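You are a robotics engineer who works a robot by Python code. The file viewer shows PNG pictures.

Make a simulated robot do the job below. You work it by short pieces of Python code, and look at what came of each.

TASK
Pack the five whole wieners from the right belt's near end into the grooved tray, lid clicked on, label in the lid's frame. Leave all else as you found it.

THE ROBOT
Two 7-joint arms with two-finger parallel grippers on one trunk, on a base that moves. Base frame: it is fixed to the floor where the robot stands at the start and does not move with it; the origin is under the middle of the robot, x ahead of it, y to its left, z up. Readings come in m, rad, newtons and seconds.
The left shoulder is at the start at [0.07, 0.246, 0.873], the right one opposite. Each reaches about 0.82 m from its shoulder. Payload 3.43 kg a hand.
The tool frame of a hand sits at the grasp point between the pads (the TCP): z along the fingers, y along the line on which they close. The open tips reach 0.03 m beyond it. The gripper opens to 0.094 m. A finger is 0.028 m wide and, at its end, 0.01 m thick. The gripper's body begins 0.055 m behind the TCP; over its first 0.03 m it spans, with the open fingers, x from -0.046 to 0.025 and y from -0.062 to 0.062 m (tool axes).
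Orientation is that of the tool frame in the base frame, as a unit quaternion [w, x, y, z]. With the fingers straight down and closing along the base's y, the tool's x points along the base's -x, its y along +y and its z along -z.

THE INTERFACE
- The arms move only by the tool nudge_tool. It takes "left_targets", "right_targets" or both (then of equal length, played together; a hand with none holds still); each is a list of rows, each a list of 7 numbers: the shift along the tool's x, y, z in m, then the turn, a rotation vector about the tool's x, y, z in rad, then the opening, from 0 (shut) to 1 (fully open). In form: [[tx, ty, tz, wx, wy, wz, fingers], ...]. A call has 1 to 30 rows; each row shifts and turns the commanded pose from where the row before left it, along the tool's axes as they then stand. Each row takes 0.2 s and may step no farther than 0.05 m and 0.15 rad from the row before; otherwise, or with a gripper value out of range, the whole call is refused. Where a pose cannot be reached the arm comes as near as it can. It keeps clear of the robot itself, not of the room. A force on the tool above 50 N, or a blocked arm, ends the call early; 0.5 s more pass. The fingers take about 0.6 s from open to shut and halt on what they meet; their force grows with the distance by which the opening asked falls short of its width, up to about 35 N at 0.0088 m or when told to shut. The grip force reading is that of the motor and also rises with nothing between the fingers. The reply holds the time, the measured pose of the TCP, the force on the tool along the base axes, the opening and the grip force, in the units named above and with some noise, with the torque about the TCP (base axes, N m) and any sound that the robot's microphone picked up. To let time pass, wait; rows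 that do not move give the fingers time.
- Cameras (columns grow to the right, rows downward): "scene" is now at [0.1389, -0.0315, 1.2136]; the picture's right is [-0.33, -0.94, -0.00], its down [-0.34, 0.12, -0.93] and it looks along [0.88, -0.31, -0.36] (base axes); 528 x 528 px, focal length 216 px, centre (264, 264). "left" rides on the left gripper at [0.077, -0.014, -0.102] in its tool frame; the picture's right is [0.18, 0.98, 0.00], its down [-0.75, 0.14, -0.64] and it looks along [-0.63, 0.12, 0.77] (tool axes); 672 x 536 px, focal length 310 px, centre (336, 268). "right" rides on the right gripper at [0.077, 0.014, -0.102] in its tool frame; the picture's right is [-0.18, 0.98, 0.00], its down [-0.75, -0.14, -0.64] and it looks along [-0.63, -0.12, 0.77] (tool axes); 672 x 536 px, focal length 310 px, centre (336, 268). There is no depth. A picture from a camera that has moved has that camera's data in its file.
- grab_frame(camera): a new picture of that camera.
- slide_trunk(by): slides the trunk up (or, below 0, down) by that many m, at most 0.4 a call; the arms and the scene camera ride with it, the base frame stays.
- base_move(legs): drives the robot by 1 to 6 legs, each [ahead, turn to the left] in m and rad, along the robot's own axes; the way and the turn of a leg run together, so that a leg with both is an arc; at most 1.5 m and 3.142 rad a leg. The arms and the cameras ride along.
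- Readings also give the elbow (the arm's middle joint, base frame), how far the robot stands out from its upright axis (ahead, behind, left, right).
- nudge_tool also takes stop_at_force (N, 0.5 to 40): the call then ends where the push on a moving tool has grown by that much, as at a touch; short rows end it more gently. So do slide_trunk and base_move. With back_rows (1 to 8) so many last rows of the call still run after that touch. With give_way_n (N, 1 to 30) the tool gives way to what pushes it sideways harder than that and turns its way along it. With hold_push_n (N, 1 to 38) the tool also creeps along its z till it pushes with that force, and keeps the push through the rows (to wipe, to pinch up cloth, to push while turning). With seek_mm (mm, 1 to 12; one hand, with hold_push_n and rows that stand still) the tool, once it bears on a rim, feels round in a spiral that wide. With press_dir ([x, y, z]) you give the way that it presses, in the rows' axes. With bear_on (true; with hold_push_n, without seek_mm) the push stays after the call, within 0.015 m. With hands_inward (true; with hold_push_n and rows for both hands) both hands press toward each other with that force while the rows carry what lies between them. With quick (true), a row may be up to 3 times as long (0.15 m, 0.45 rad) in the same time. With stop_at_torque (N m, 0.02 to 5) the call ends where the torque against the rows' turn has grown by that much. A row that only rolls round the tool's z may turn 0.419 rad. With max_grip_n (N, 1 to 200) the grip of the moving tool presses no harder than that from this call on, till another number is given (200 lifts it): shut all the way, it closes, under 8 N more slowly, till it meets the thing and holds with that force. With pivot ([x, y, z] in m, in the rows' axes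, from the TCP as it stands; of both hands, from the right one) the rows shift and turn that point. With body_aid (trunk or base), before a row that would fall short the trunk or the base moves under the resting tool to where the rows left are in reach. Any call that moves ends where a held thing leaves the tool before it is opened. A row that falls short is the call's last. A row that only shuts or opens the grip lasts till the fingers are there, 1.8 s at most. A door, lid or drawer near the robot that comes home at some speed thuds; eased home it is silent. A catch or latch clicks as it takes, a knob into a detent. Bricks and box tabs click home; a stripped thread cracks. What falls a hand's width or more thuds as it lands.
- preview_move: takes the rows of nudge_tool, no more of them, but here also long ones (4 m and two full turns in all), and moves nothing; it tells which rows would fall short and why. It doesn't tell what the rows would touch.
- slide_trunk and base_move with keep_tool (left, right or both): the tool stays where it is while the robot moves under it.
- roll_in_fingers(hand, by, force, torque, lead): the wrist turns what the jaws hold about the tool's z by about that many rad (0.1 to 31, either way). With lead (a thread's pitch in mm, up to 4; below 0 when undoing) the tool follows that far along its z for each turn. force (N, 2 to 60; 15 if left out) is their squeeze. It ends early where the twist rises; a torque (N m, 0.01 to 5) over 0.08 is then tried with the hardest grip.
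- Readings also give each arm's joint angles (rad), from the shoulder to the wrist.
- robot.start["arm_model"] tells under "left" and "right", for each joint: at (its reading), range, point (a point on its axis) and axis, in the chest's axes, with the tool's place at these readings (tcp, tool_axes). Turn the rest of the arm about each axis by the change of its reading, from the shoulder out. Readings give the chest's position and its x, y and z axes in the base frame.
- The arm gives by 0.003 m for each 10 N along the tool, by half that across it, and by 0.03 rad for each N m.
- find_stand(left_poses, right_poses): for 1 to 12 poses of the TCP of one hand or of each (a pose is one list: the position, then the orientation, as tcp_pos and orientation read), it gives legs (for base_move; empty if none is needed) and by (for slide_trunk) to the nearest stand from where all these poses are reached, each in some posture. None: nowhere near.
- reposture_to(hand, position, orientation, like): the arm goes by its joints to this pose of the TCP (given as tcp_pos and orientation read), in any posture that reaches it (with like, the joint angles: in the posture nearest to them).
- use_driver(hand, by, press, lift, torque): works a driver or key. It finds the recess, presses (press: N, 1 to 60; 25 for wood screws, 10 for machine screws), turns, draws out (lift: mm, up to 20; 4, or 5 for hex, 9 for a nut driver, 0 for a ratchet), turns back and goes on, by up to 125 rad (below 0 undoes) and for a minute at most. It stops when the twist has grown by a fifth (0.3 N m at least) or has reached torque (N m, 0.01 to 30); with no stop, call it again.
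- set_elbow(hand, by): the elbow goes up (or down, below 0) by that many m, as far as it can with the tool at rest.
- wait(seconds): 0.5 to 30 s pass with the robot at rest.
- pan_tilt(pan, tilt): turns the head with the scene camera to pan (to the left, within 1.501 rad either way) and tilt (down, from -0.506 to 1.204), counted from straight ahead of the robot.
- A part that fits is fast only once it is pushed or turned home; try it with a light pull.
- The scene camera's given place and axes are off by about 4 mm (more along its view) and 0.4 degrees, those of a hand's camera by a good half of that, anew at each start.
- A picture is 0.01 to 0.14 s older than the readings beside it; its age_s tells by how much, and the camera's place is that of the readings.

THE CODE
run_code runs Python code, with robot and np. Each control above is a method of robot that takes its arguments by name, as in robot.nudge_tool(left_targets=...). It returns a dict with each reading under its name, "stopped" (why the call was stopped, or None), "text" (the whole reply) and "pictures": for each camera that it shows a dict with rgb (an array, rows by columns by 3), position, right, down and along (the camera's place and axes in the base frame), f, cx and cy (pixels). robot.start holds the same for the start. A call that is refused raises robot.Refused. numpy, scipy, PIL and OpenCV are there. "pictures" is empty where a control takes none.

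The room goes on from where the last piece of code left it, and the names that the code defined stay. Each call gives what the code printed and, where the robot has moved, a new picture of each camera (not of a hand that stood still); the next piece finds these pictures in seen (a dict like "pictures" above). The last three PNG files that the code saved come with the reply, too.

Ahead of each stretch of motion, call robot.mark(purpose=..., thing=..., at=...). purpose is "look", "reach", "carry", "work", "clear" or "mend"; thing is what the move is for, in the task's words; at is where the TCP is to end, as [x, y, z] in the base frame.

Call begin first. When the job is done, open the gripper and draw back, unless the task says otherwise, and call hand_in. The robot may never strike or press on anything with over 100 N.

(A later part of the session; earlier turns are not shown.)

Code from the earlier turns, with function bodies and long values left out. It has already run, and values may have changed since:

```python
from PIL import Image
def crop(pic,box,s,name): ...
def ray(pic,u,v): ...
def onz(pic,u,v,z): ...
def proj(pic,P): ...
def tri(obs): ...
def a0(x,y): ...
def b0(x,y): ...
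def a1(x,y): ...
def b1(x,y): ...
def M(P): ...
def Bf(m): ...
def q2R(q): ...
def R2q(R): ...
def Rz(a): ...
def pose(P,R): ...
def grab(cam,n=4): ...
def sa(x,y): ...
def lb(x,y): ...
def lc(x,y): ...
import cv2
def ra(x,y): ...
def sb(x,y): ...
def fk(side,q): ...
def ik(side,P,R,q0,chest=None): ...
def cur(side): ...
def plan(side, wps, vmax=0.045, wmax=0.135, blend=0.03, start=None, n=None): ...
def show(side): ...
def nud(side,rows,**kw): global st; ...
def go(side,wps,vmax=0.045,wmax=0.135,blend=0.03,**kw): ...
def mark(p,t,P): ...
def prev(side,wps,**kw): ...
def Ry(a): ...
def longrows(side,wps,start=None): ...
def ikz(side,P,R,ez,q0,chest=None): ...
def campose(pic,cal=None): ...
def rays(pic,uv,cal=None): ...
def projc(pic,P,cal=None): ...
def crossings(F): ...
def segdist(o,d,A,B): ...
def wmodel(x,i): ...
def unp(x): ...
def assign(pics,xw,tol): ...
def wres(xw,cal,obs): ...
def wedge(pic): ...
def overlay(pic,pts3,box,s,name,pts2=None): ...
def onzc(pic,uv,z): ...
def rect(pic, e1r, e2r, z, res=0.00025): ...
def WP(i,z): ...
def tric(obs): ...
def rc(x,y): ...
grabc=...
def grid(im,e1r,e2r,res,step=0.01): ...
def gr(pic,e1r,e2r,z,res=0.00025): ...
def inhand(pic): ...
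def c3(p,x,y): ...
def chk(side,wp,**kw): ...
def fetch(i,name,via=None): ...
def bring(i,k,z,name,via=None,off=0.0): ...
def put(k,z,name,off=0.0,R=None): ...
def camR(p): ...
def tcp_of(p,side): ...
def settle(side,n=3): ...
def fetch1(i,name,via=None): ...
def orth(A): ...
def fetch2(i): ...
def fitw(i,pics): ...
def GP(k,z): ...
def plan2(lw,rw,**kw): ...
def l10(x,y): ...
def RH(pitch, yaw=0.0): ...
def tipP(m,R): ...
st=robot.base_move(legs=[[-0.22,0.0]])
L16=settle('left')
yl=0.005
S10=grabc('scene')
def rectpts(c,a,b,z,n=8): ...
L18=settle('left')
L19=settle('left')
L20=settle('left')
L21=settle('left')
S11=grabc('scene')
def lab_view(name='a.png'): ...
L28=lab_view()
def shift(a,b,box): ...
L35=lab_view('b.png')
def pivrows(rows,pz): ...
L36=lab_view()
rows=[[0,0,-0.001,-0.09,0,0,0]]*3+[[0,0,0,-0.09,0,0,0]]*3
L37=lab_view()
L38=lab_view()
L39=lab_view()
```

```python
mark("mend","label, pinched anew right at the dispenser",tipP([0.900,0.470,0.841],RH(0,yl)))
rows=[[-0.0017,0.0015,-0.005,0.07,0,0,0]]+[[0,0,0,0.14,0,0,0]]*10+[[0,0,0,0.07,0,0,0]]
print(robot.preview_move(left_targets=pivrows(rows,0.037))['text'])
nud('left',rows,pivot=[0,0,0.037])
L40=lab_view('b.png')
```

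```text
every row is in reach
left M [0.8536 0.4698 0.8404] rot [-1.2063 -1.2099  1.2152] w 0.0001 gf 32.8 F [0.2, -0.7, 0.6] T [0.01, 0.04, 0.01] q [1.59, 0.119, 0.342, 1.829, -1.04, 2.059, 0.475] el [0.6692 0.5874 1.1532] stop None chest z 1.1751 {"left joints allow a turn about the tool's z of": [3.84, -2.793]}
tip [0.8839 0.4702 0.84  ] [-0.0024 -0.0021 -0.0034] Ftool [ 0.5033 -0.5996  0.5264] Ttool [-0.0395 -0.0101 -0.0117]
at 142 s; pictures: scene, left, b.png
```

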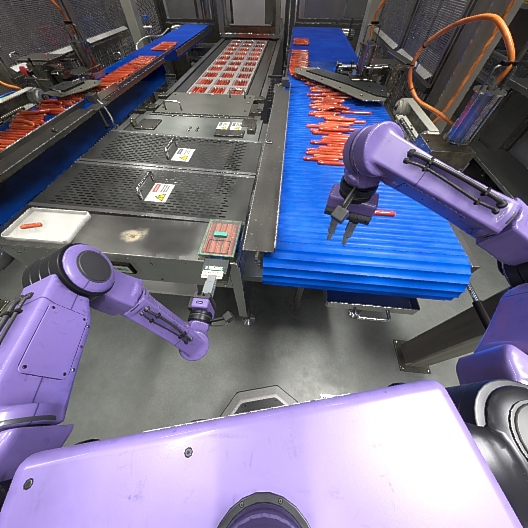

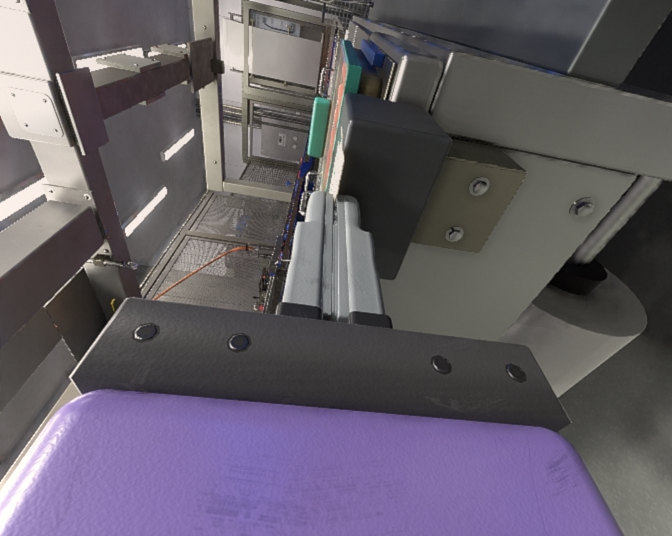

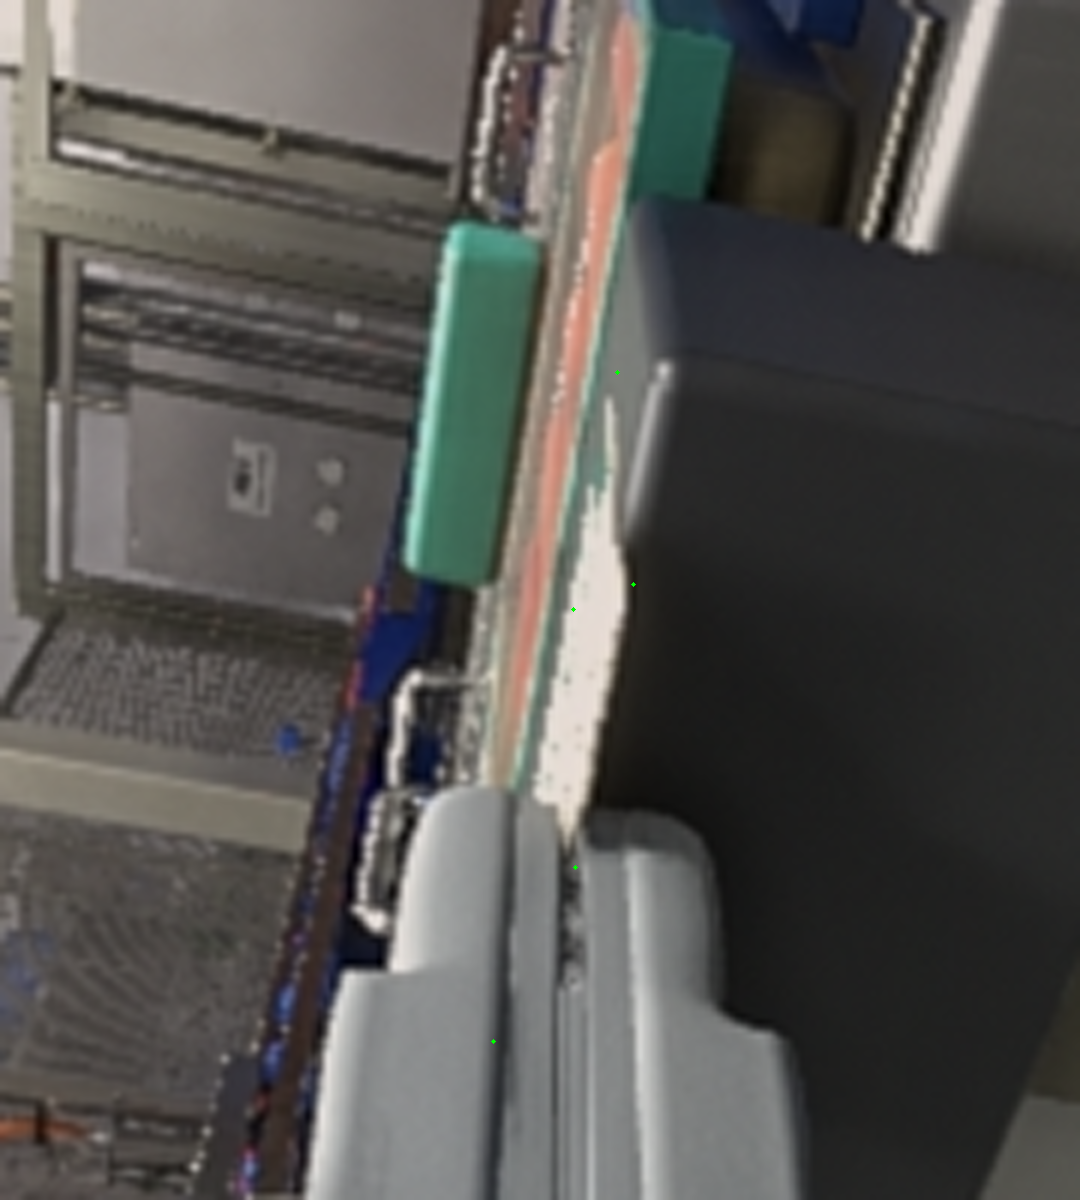

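```python
mark("carry","label into the lid's frame",tipP([0.884,0.470,0.848],RH(0,yl)))
nud('left',[[0,-0.0015,0,0,0,0,0]]*2+[[0,-0.0025,0,0,0,0,0]]*2,stop_at_force=6)
L41=lab_view()
```

```text
left M [0.8535 0.4698 0.8409] rot [-1.1938 -1.2088  1.2233] w 0.0001 gf 33.3 F [-1.8, -0.1, -3.0] T [0.07, 0.08, -0.01] q [1.599, 0.122, 0.346, 1.84, -1.026, 2.047, 0.475] el [0.6673 0.5896 1.155 ] stop stopped in row 4 (left hand): the force on the tool changed by as much as was asked; the commanded pose now lies on the row's line, as far along as the tool got chest z 1.175 {"left joints allow a turn about the tool's z of": [3.84, -2.793], 'stopped in row 4 (left hand)': "the force on the tool changed by as much as was asked; the commanded pose now lies on the row's line, as far along as the tool got"}
tip [0.8847 0.4696 0.8403] [-0.0124 -0.0033 -0.002 ] Ftool [ 0.9929  3.0204 -1.4633] Ttool [-0.1045  0.0095  0.0199]
at 144 s; pictures: scene, a.png
```

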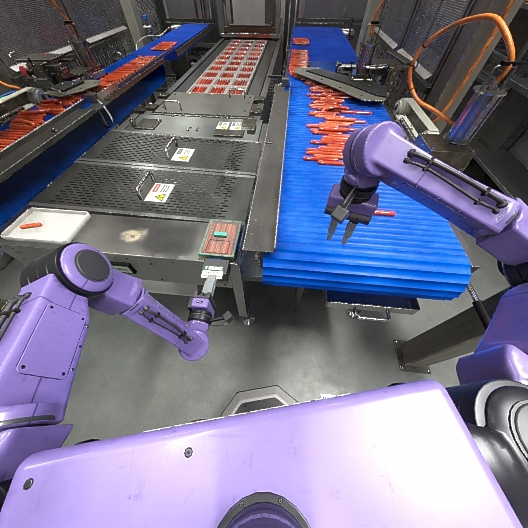

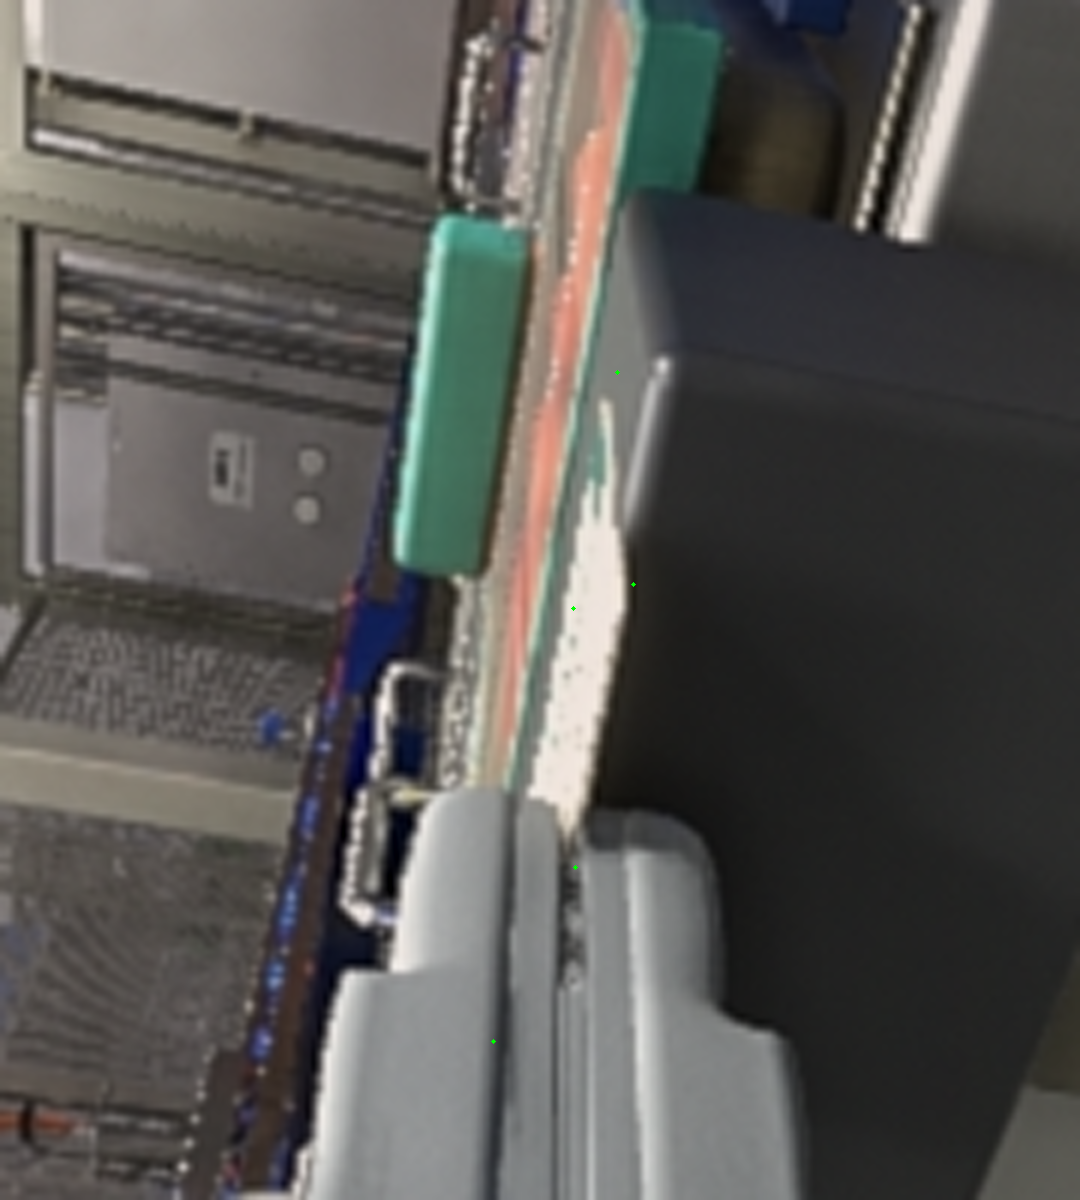

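```python
ims=[cv2.resize(p['rgb'][105:205,320:370],None,fx=8,fy=8,interpolation=cv2.INTER_CUBIC) for p in (L21,L35,L40,L41)]
Image.fromarray(np.hstack(ims)).save('a.png')
bb1,bb2=(0.865,0.975),(0.415,0.525)
Image.fromarray(np.hstack([gr(p,bb1,bb2,0.841) for p in (L16,L36,L38,L39)])).save('b.png')
S12=grabc('scene')
Image.fromarray(np.hstack([gr(p,bb1,bb2,0.841) for p in (S10,S11,S12)])).save('c.png')
```

```text
at 144 s; pictures: a.png, b.png, c.png
```

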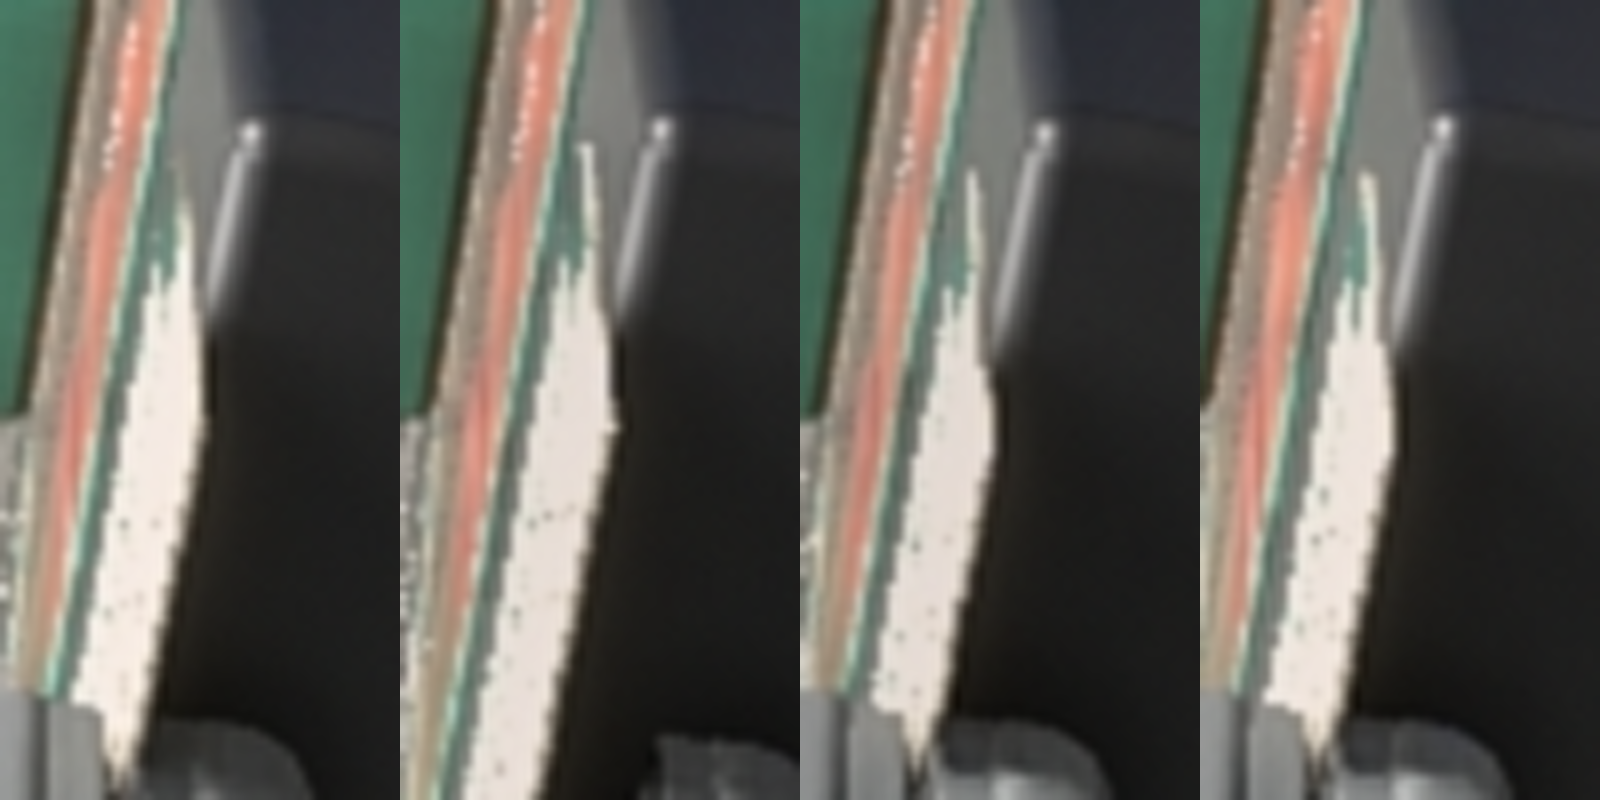

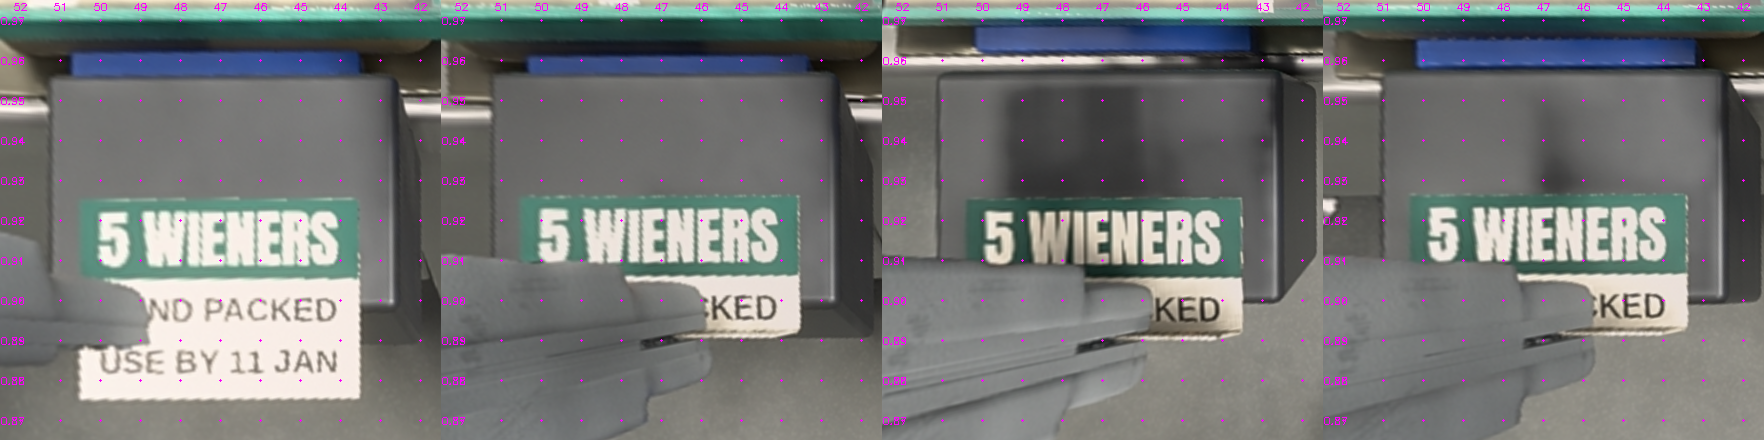

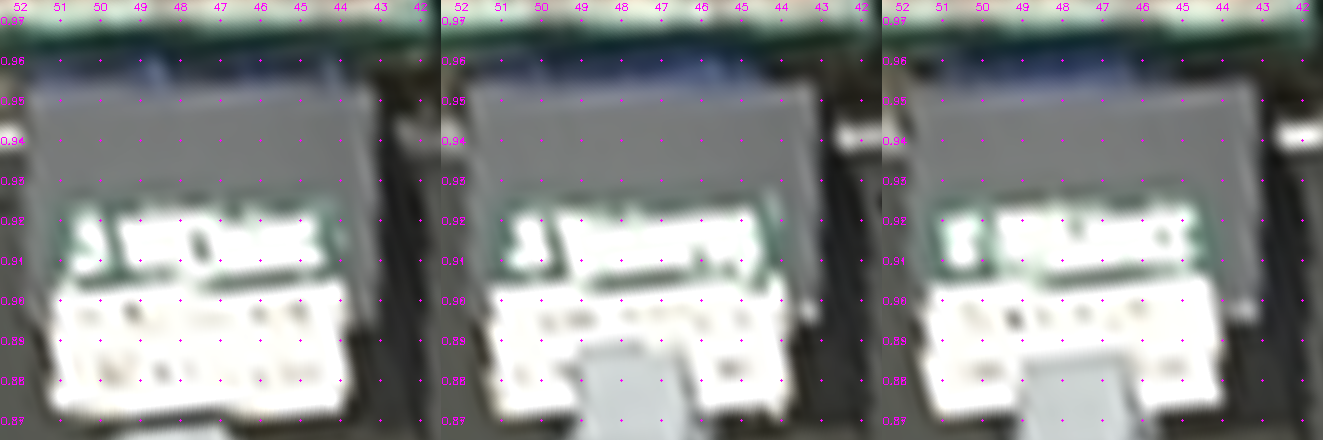

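```python
mark("work","label, drawn off its dispenser",tipP([0.880,0.470,0.841],RH(0,yl)))
nud('left',[[0,0.0003,-0.0015,0,0,0,0]]*3+[[0,0,0,0,0,0,0]]*2)
L42=lab_view('b.png')
ims=[cv2.resize(p['rgb'][105:205,320:370],None,fx=8,fy=8,interpolation=cv2.INTER_CUBIC) for p in (L21,L40,L41,L42)]
Image.fromarray(np.hstack(ims)).save('a.png')
```

```text
left M [0.8535 0.47   0.8406] rot [-1.2014 -1.2083  1.2202] w 0.0001 gf 32.7 F [8.1, -2.4, -1.7] T [0.0, 0.05, -0.09] q [1.595, 0.119, 0.34, 1.838, -1.038, 2.063, 0.469] el [0.6719 0.5892 1.1535] stop None chest z 1.1753 {'left_mean force': [8.47, -2.81, -1.26], 'right_mean force': [0.47, 0.07, -0.21], "left joints allow a turn about the tool's z of": [3.84, -2.793]}
tip [0.8825 0.4697 0.8409] [-0.0061 -0.0033 -0.0003] Ftool [-2.0388  1.6491  8.2088] Ttool [-0.0431  0.0901 -0.0248]
at 145 s; pictures: scene, b.png, a.png
```

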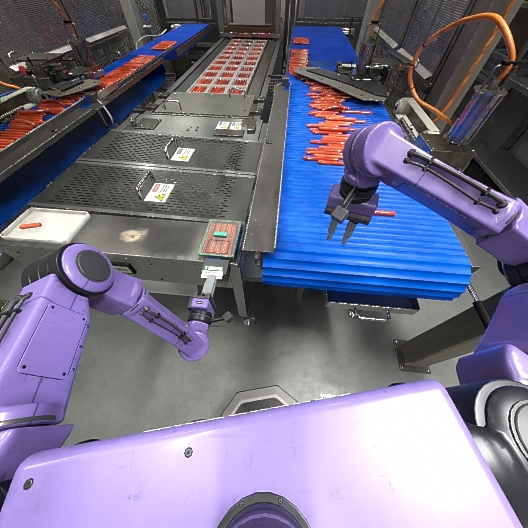

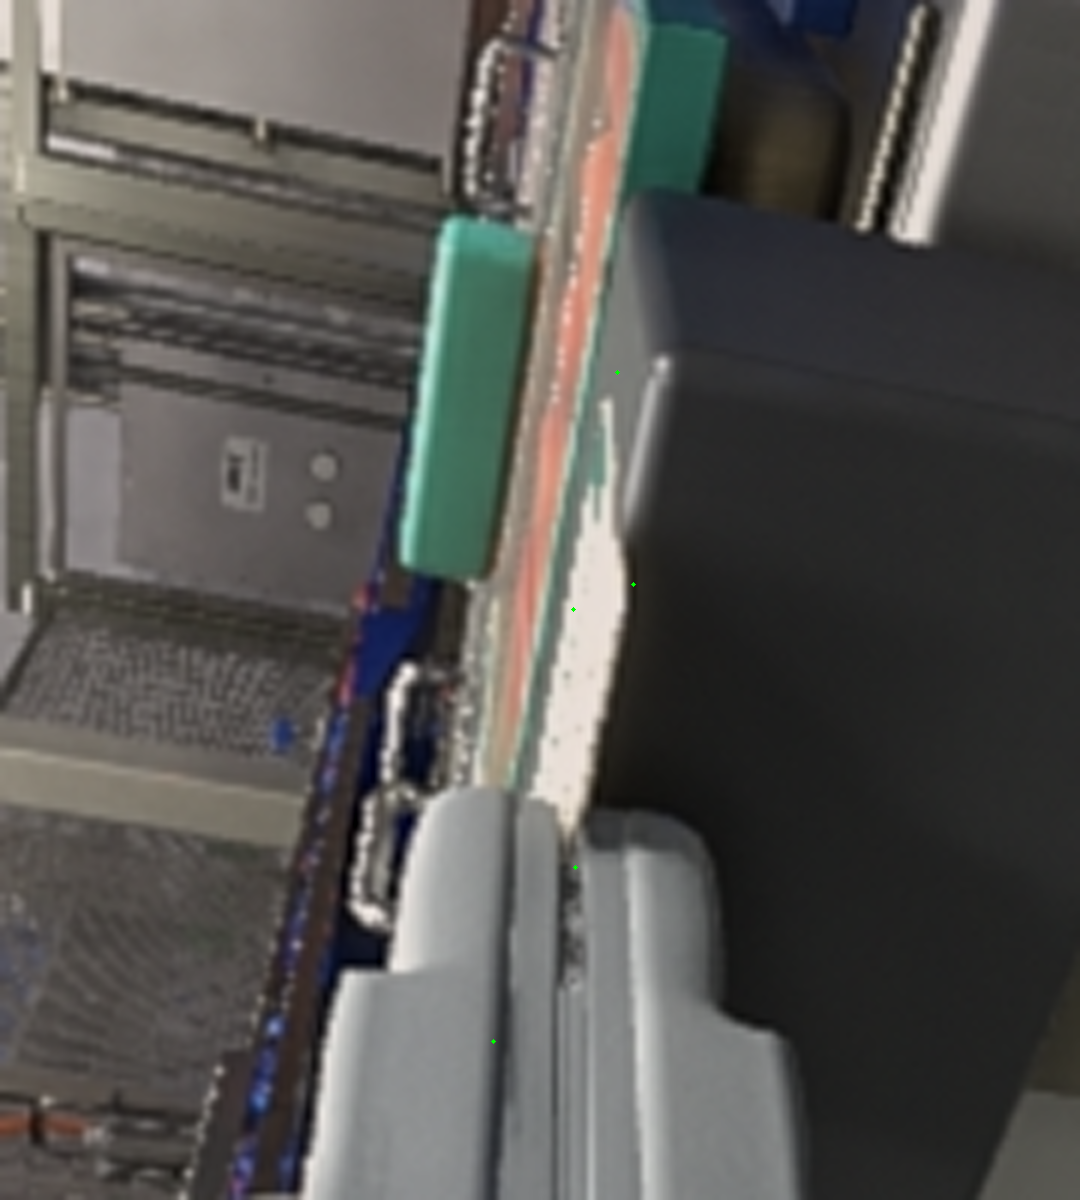

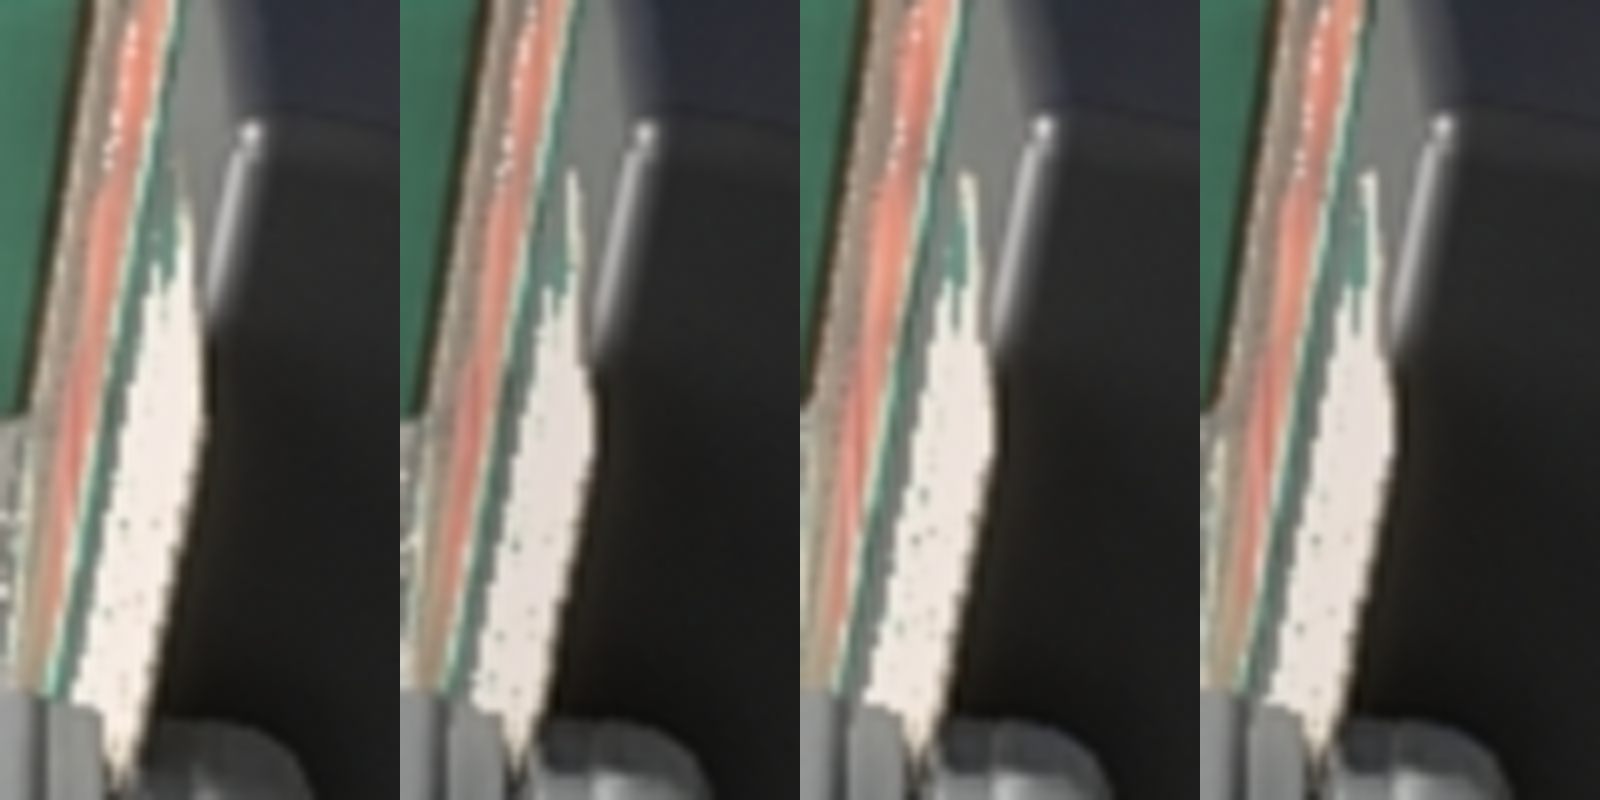

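```python
B=dict(lab=(330,140,352,188),labFar=(336,122,346,142),dispCorner=(345,112,360,128),dispFar=(338,88,360,106),screw=(468,176,492,198),knob=(304,92,332,110),finger=(300,186,330,230))
def cmp(a,b):
    out=[]
    for n,bx in B.items():
        try: out.append((n,[round(float(v),2) for v in shift(a,b,bx)]))
        except Exception as e: out.append((n,None))
    return out
for n,(a,b) in dict(a19_20=(L19,L20),a20_21=(L20,L21),a21_28=(L21,L28),a28_35=(L28,L35),a35_40=(L35,L40),a40_41=(L40,L41),a41_42=(L41,L42)).items(): print(n,cmp(a,b))
ims=[cv2.resize(p['rgb'][105:215,320:365],None,fx=8,fy=8,interpolation=cv2.INTER_CUBIC) for p in (L18,L19,L20,L28,L35)]
Image.fromarray(np.hstack(ims)).save('a.png')
ims=[cv2.resize(p['rgb'][125:235,310:365],None,fx=8,fy=8,interpolation=cv2.INTER_CUBIC) for p in (L36,L37,L38,L39)]
Image.fromarray(np.hstack(ims)).save('b.png')
```

```text
a19_20 [('lab', [-0.21, -0.53]), ('labFar', [-0.66, -1.42]), ('dispCorner', [-0.21, -0.02]), ('dispFar', [-1.85, -1.03]), ('screw', [-1.62, -0.47]), ('knob', [-2.82, -0.55]), ('finger', [-0.62, 0.42])]
a20_21 [('lab', [0.15, 0.6]), ('labFar', [0.39, 2.36]), ('dispCorner', [0.11, -0.1]), ('dispFar', [1.54, 0.6]), ('screw', [1.36, 0.6]), ('knob', [2.34, 0.84]), ('finger', [0.21, 0.12])]
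a21_28 [('lab', [-0.47, 1.18]), ('labFar', [-1.02, 4.08]), ('dispCorner', [-0.57, 1.27]), ('dispFar', [-0.09, 1.68]), ('screw', [-1.37, 0.44]), ('knob', [0.13, 1.67]), ('finger', [0.12, 0.44])]
a28_35 [('lab', [1.57, -1.15]), ('labFar', [0.71, 0.66]), ('dispCorner', [1.85, -1.83]), ('dispFar', [1.4, -2.47]), ('screw', [2.56, -0.91]), ('knob', [0.23, -1.56]), ('finger', None)]
a35_40 [('lab', [-2.35, 3.9]), ('labFar', None), ('dispCorner', [-2.04, 0.5]), ('dispFar', [-1.25, 1.39]), ('screw', [-3.53, 0.31]), ('knob', [-0.96, 0.64]), ('finger', None)]
a40_41 [('lab', [-0.04, -1.0]), ('labFar', [-0.58, -1.67]), ('dispCorner', [-0.2, -0.74]), ('dispFar', [-1.58, -1.16]), ('screw', [-0.79, -1.88]), ('knob', [-2.43, -1.29]), ('finger', [-0.27, -0.28])]
a41_42 [('lab', [0.03, 0.62]), ('labFar', [0.27, 0.36]), ('dispCorner', [-0.14, -0.18]), ('dispFar', [0.67, -0.11]), ('screw', [0.62, 0.49]), ('knob', [1.23, 0.58]), ('finger', [0.28, 0.12])]
at 145 s; pictures: a.png, b.png
```

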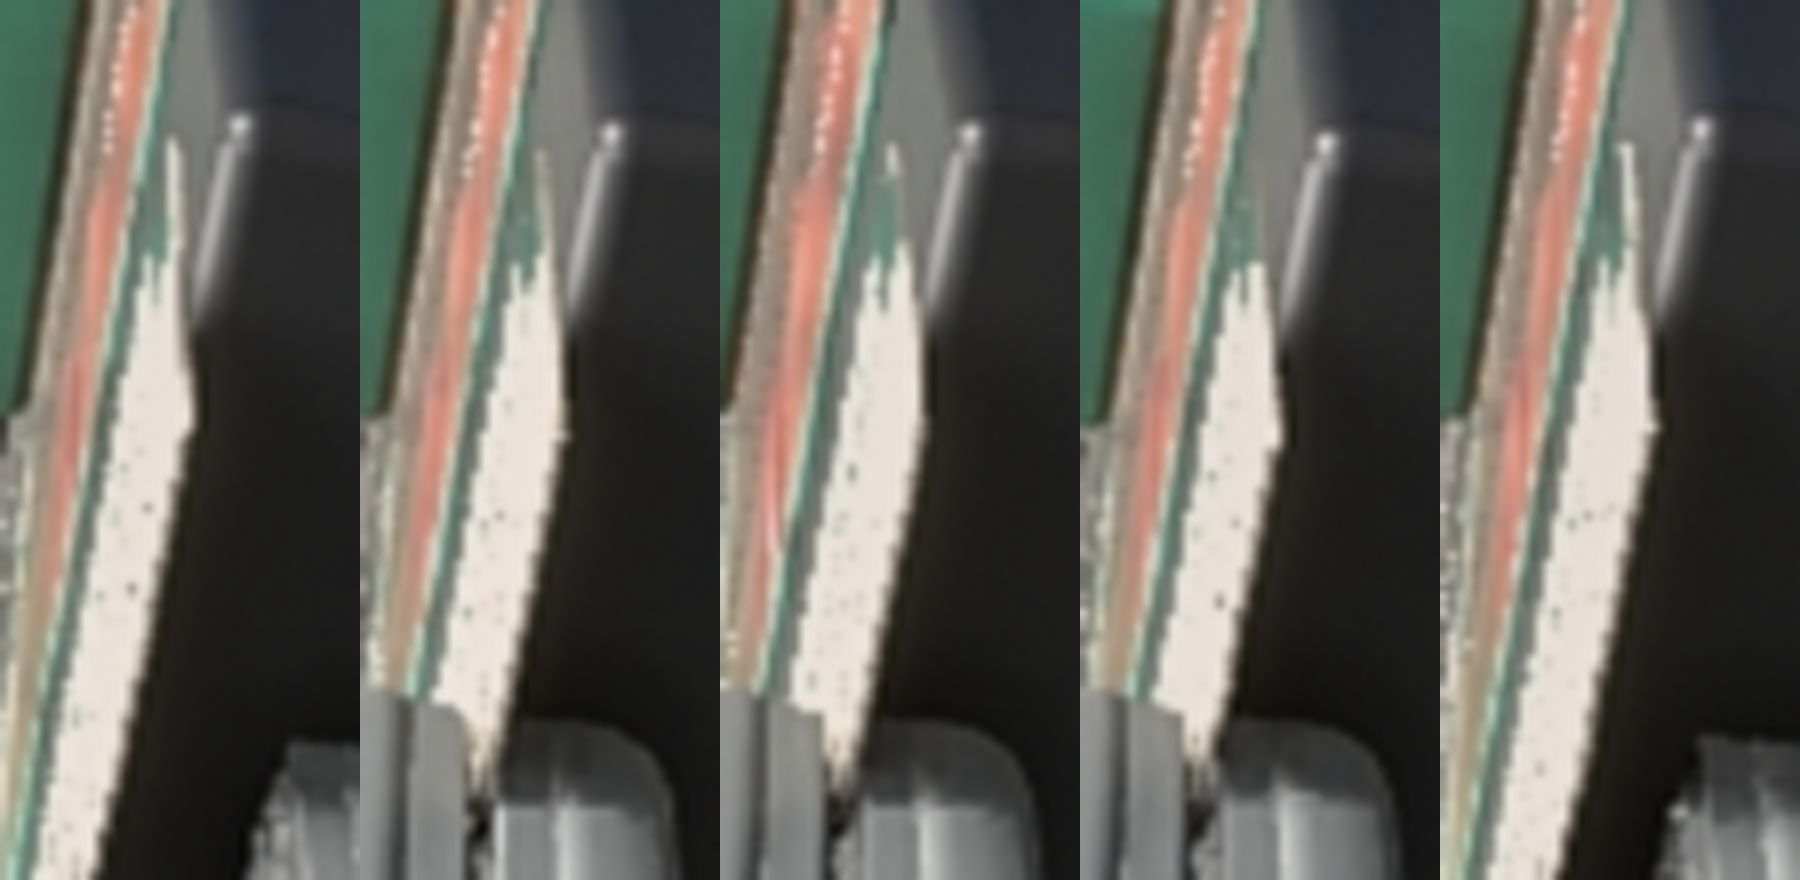

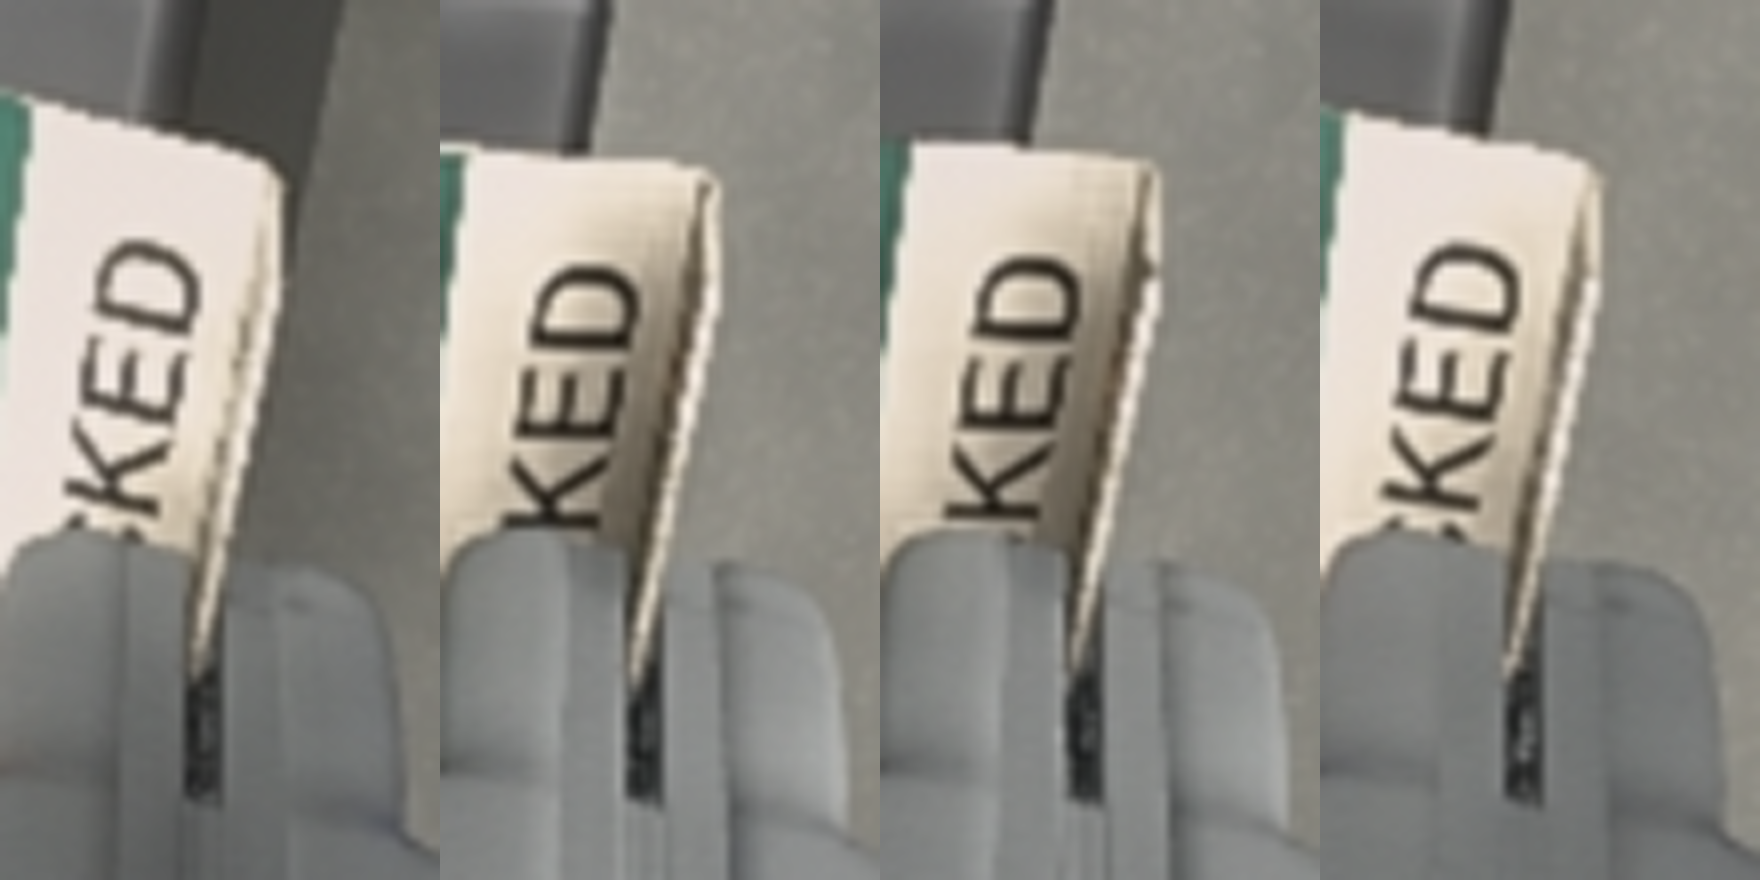

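```python
mark("mend","label, pinched anew right at the dispenser",tipP([0.900,0.471,0.841],RH(0,yl)))
nud('left',[[-0.0006,0.0004,0.004,0,0,0,0],[0,0,0,0,0,0,0.15],[-0.0006,0,0.006,0,0,0,0.15],[0,0,0.005,0,0,0,0.15],[0,0,0.002,0,0,0,0.15]])
nud('left',[[0,0,0.001,0,0,0,0.15]]*8,stop_at_force=2.5)
L43=lab_view('b.png')
```

```text
left M [0.8657 0.4699 0.8385] rot [-1.2014 -1.2083  1.2202] w 0.0142 gf 0.0 F [0.0, -0.3, 0.4] T [0.0, 0.01, 0.01] q [1.588, 0.122, 0.353, 1.796, -1.007, 2.004, 0.504] el [0.6698 0.5891 1.154 ] stop None chest z 1.1747 {"left joints allow a turn about the tool's z of": [3.84, -2.793]}
left M [0.866  0.4697 0.8392] rot [-1.2014 -1.2083  1.2202] w 0.0142 gf 0.0 F [0.6, 0.2, -0.5] T [-0.02, -0.03, 0.01] q [1.588, 0.122, 0.354, 1.791, -1.004, 1.997, 0.508] el [0.6698 0.5891 1.154 ] stop stopped in row 3 (left hand): the force on the tool changed by as much as was asked; the commanded pose now lies on the row's line, as far along as the tool got chest z 1.1747 {"left joints allow a turn about the tool's z of": [3.84, -2.793], 'stopped in row 3 (left hand)': "the force on the tool changed by as much as was asked; the commanded pose now lies on the row's line, as far along as the tool got"}
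tip [0.8977 0.4705 0.8404] [-0.006  -0.0036 -0.0019] Ftool [-0.4774  0.4966  0.4189] Ttool [ 0.036  -0.0099 -0.0021]
at 148 s; pictures: scene, left, b.png
```

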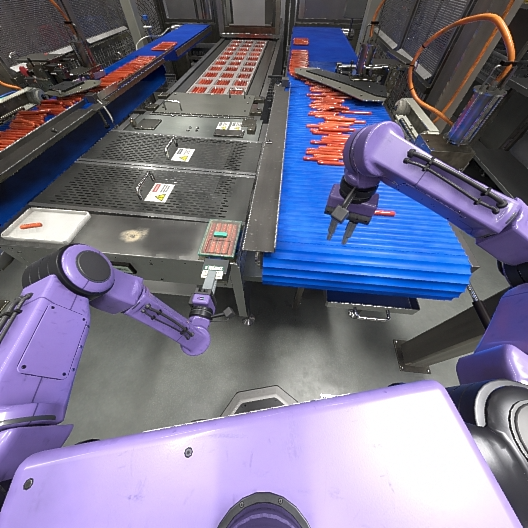

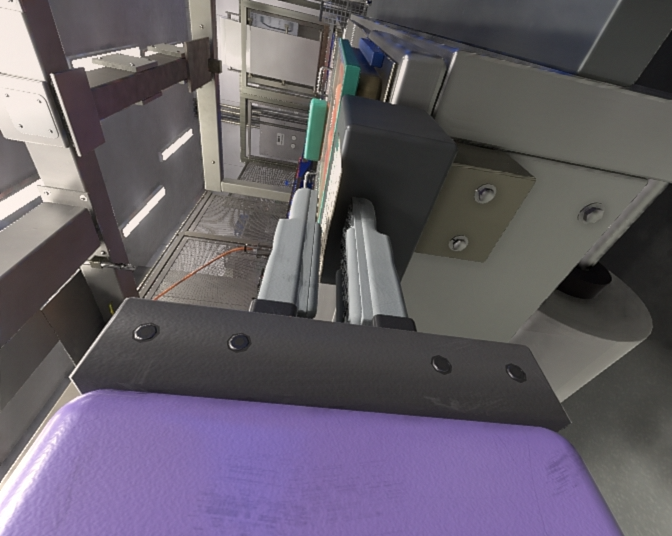

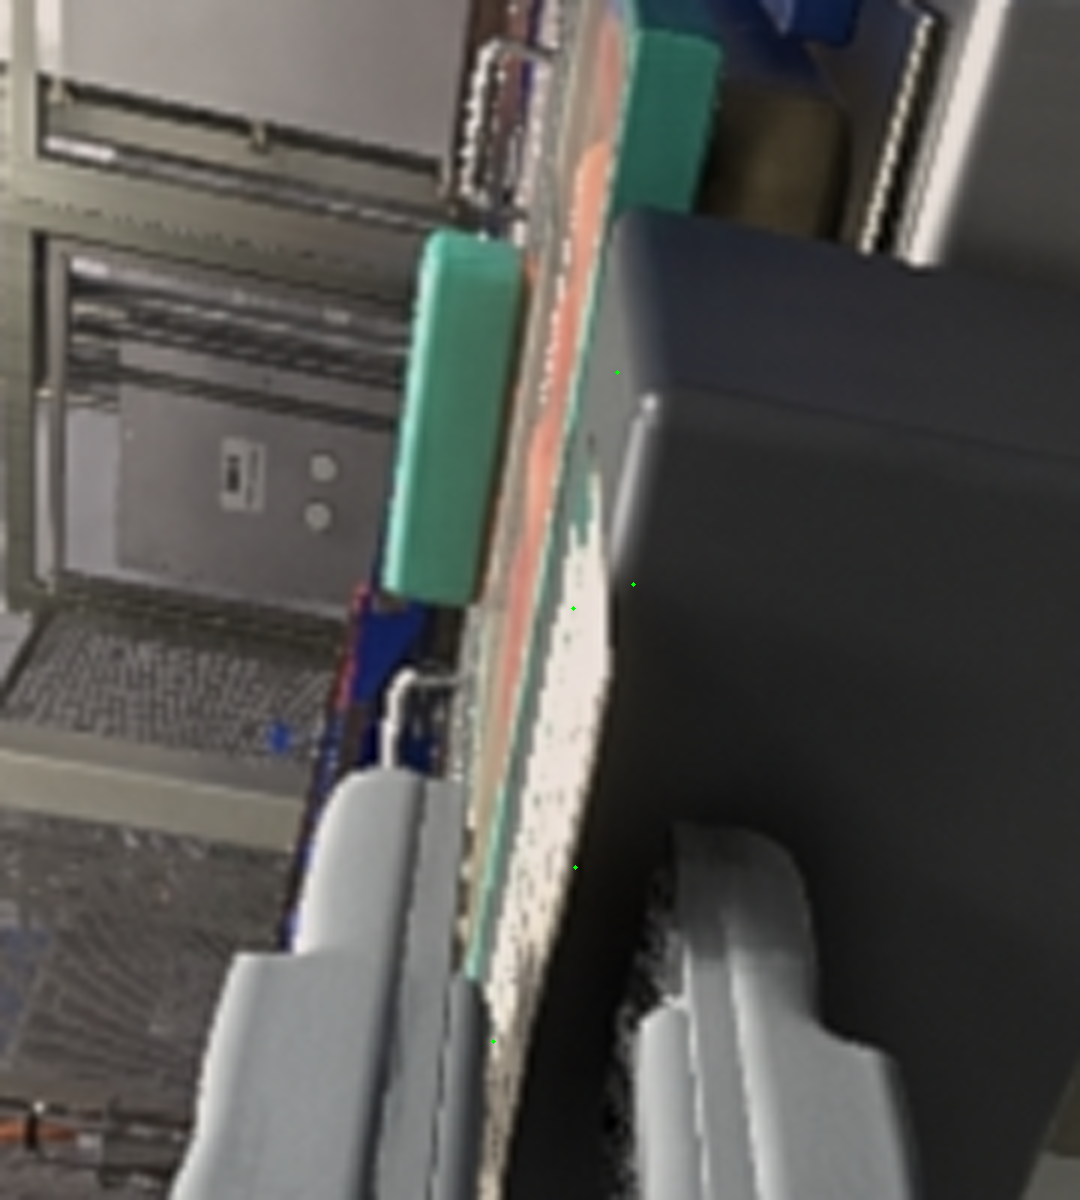

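```python
def Ft():
    R=cur('left')[1];f=R.T@np.array(st.get('left_mean force',st['left_wrist_force']));print('   Ftool',f,'T',R.T@st['left_torque']);return f
Z=[0,0,0,0,0,0,0]
def away():
    print('FREE');nud('left',[[0,-0.004,-0.008,0,0,0,0],[0,-0.005,-0.012,0,0,0,0],[0,-0.005,-0.01,0,0,0,0]],stop_at_force=15)
nud('left',[[0,-0.0014,-0.0006,0,0,0,0.15],Z]);Ft()
mark("work","label, drawn off its dispenser",tipP([0.868,0.471,0.85],RH(0,yl)))
nud('left',[[0.0012,0.0022,-0.002,0,0,0,0]]*2+[Z]*10)
if np.linalg.norm(Ft())<4: away()
L44=lab_view()
print(cmp(L43,L44))
```

```text
left M [0.8675 0.4694 0.8409] rot [-1.2005 -1.2134  1.22  ] w 0.0007 gf 34.8 F [1.3, -1.1, -0.7] T [-0.02, 0.0, 0.04] q [1.593, 0.122, 0.356, 1.799, -1.002, 1.998, 0.504] el [0.6685 0.593  1.1561] stop None chest z 1.1746 {"left joints allow a turn about the tool's z of": [3.84, -2.793]}
   Ftool [0.2933 0.6916 1.681 ] T [ 0.0101 -0.0399 -0.0175]
left M [0.8674 0.4692 0.8405] rot [-1.2133 -1.2237  1.2122] w 0.0007 gf 35.0 F [6.9, -1.2, 10.1] T [-0.15, -0.19, -0.02] q [1.583, 0.115, 0.353, 1.785, -1.014, 2.021, 0.497] el [0.6682 0.5894 1.1508] stop None chest z 1.1747 {'left_mean force': [7.13, -0.41, 10.55], 'right_mean force': [0.08, -0.29, -0.25], "left joints allow a turn about the tool's z of": [3.84, -2.793]}
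   Ftool [ -3.2391 -10.4854   6.4709] T [ 0.2397  0.0199 -0.0335]
tip [0.8964 0.4702 0.8408] [ 0.0087 -0.0071 -0.0009] Ftool [ -2.4291 -10.0449   6.6528] Ttool [ 0.2397  0.0199 -0.0341]
[('lab', [3.49, 1.63]), ('labFar', None), ('dispCorner', [3.56, 1.55]), ('dispFar', [4.4, 1.49]), ('screw', None), ('knob', [4.55, 0.07]), ('finger', None)]
at 151 s; pictures: scene, left, a.png
```

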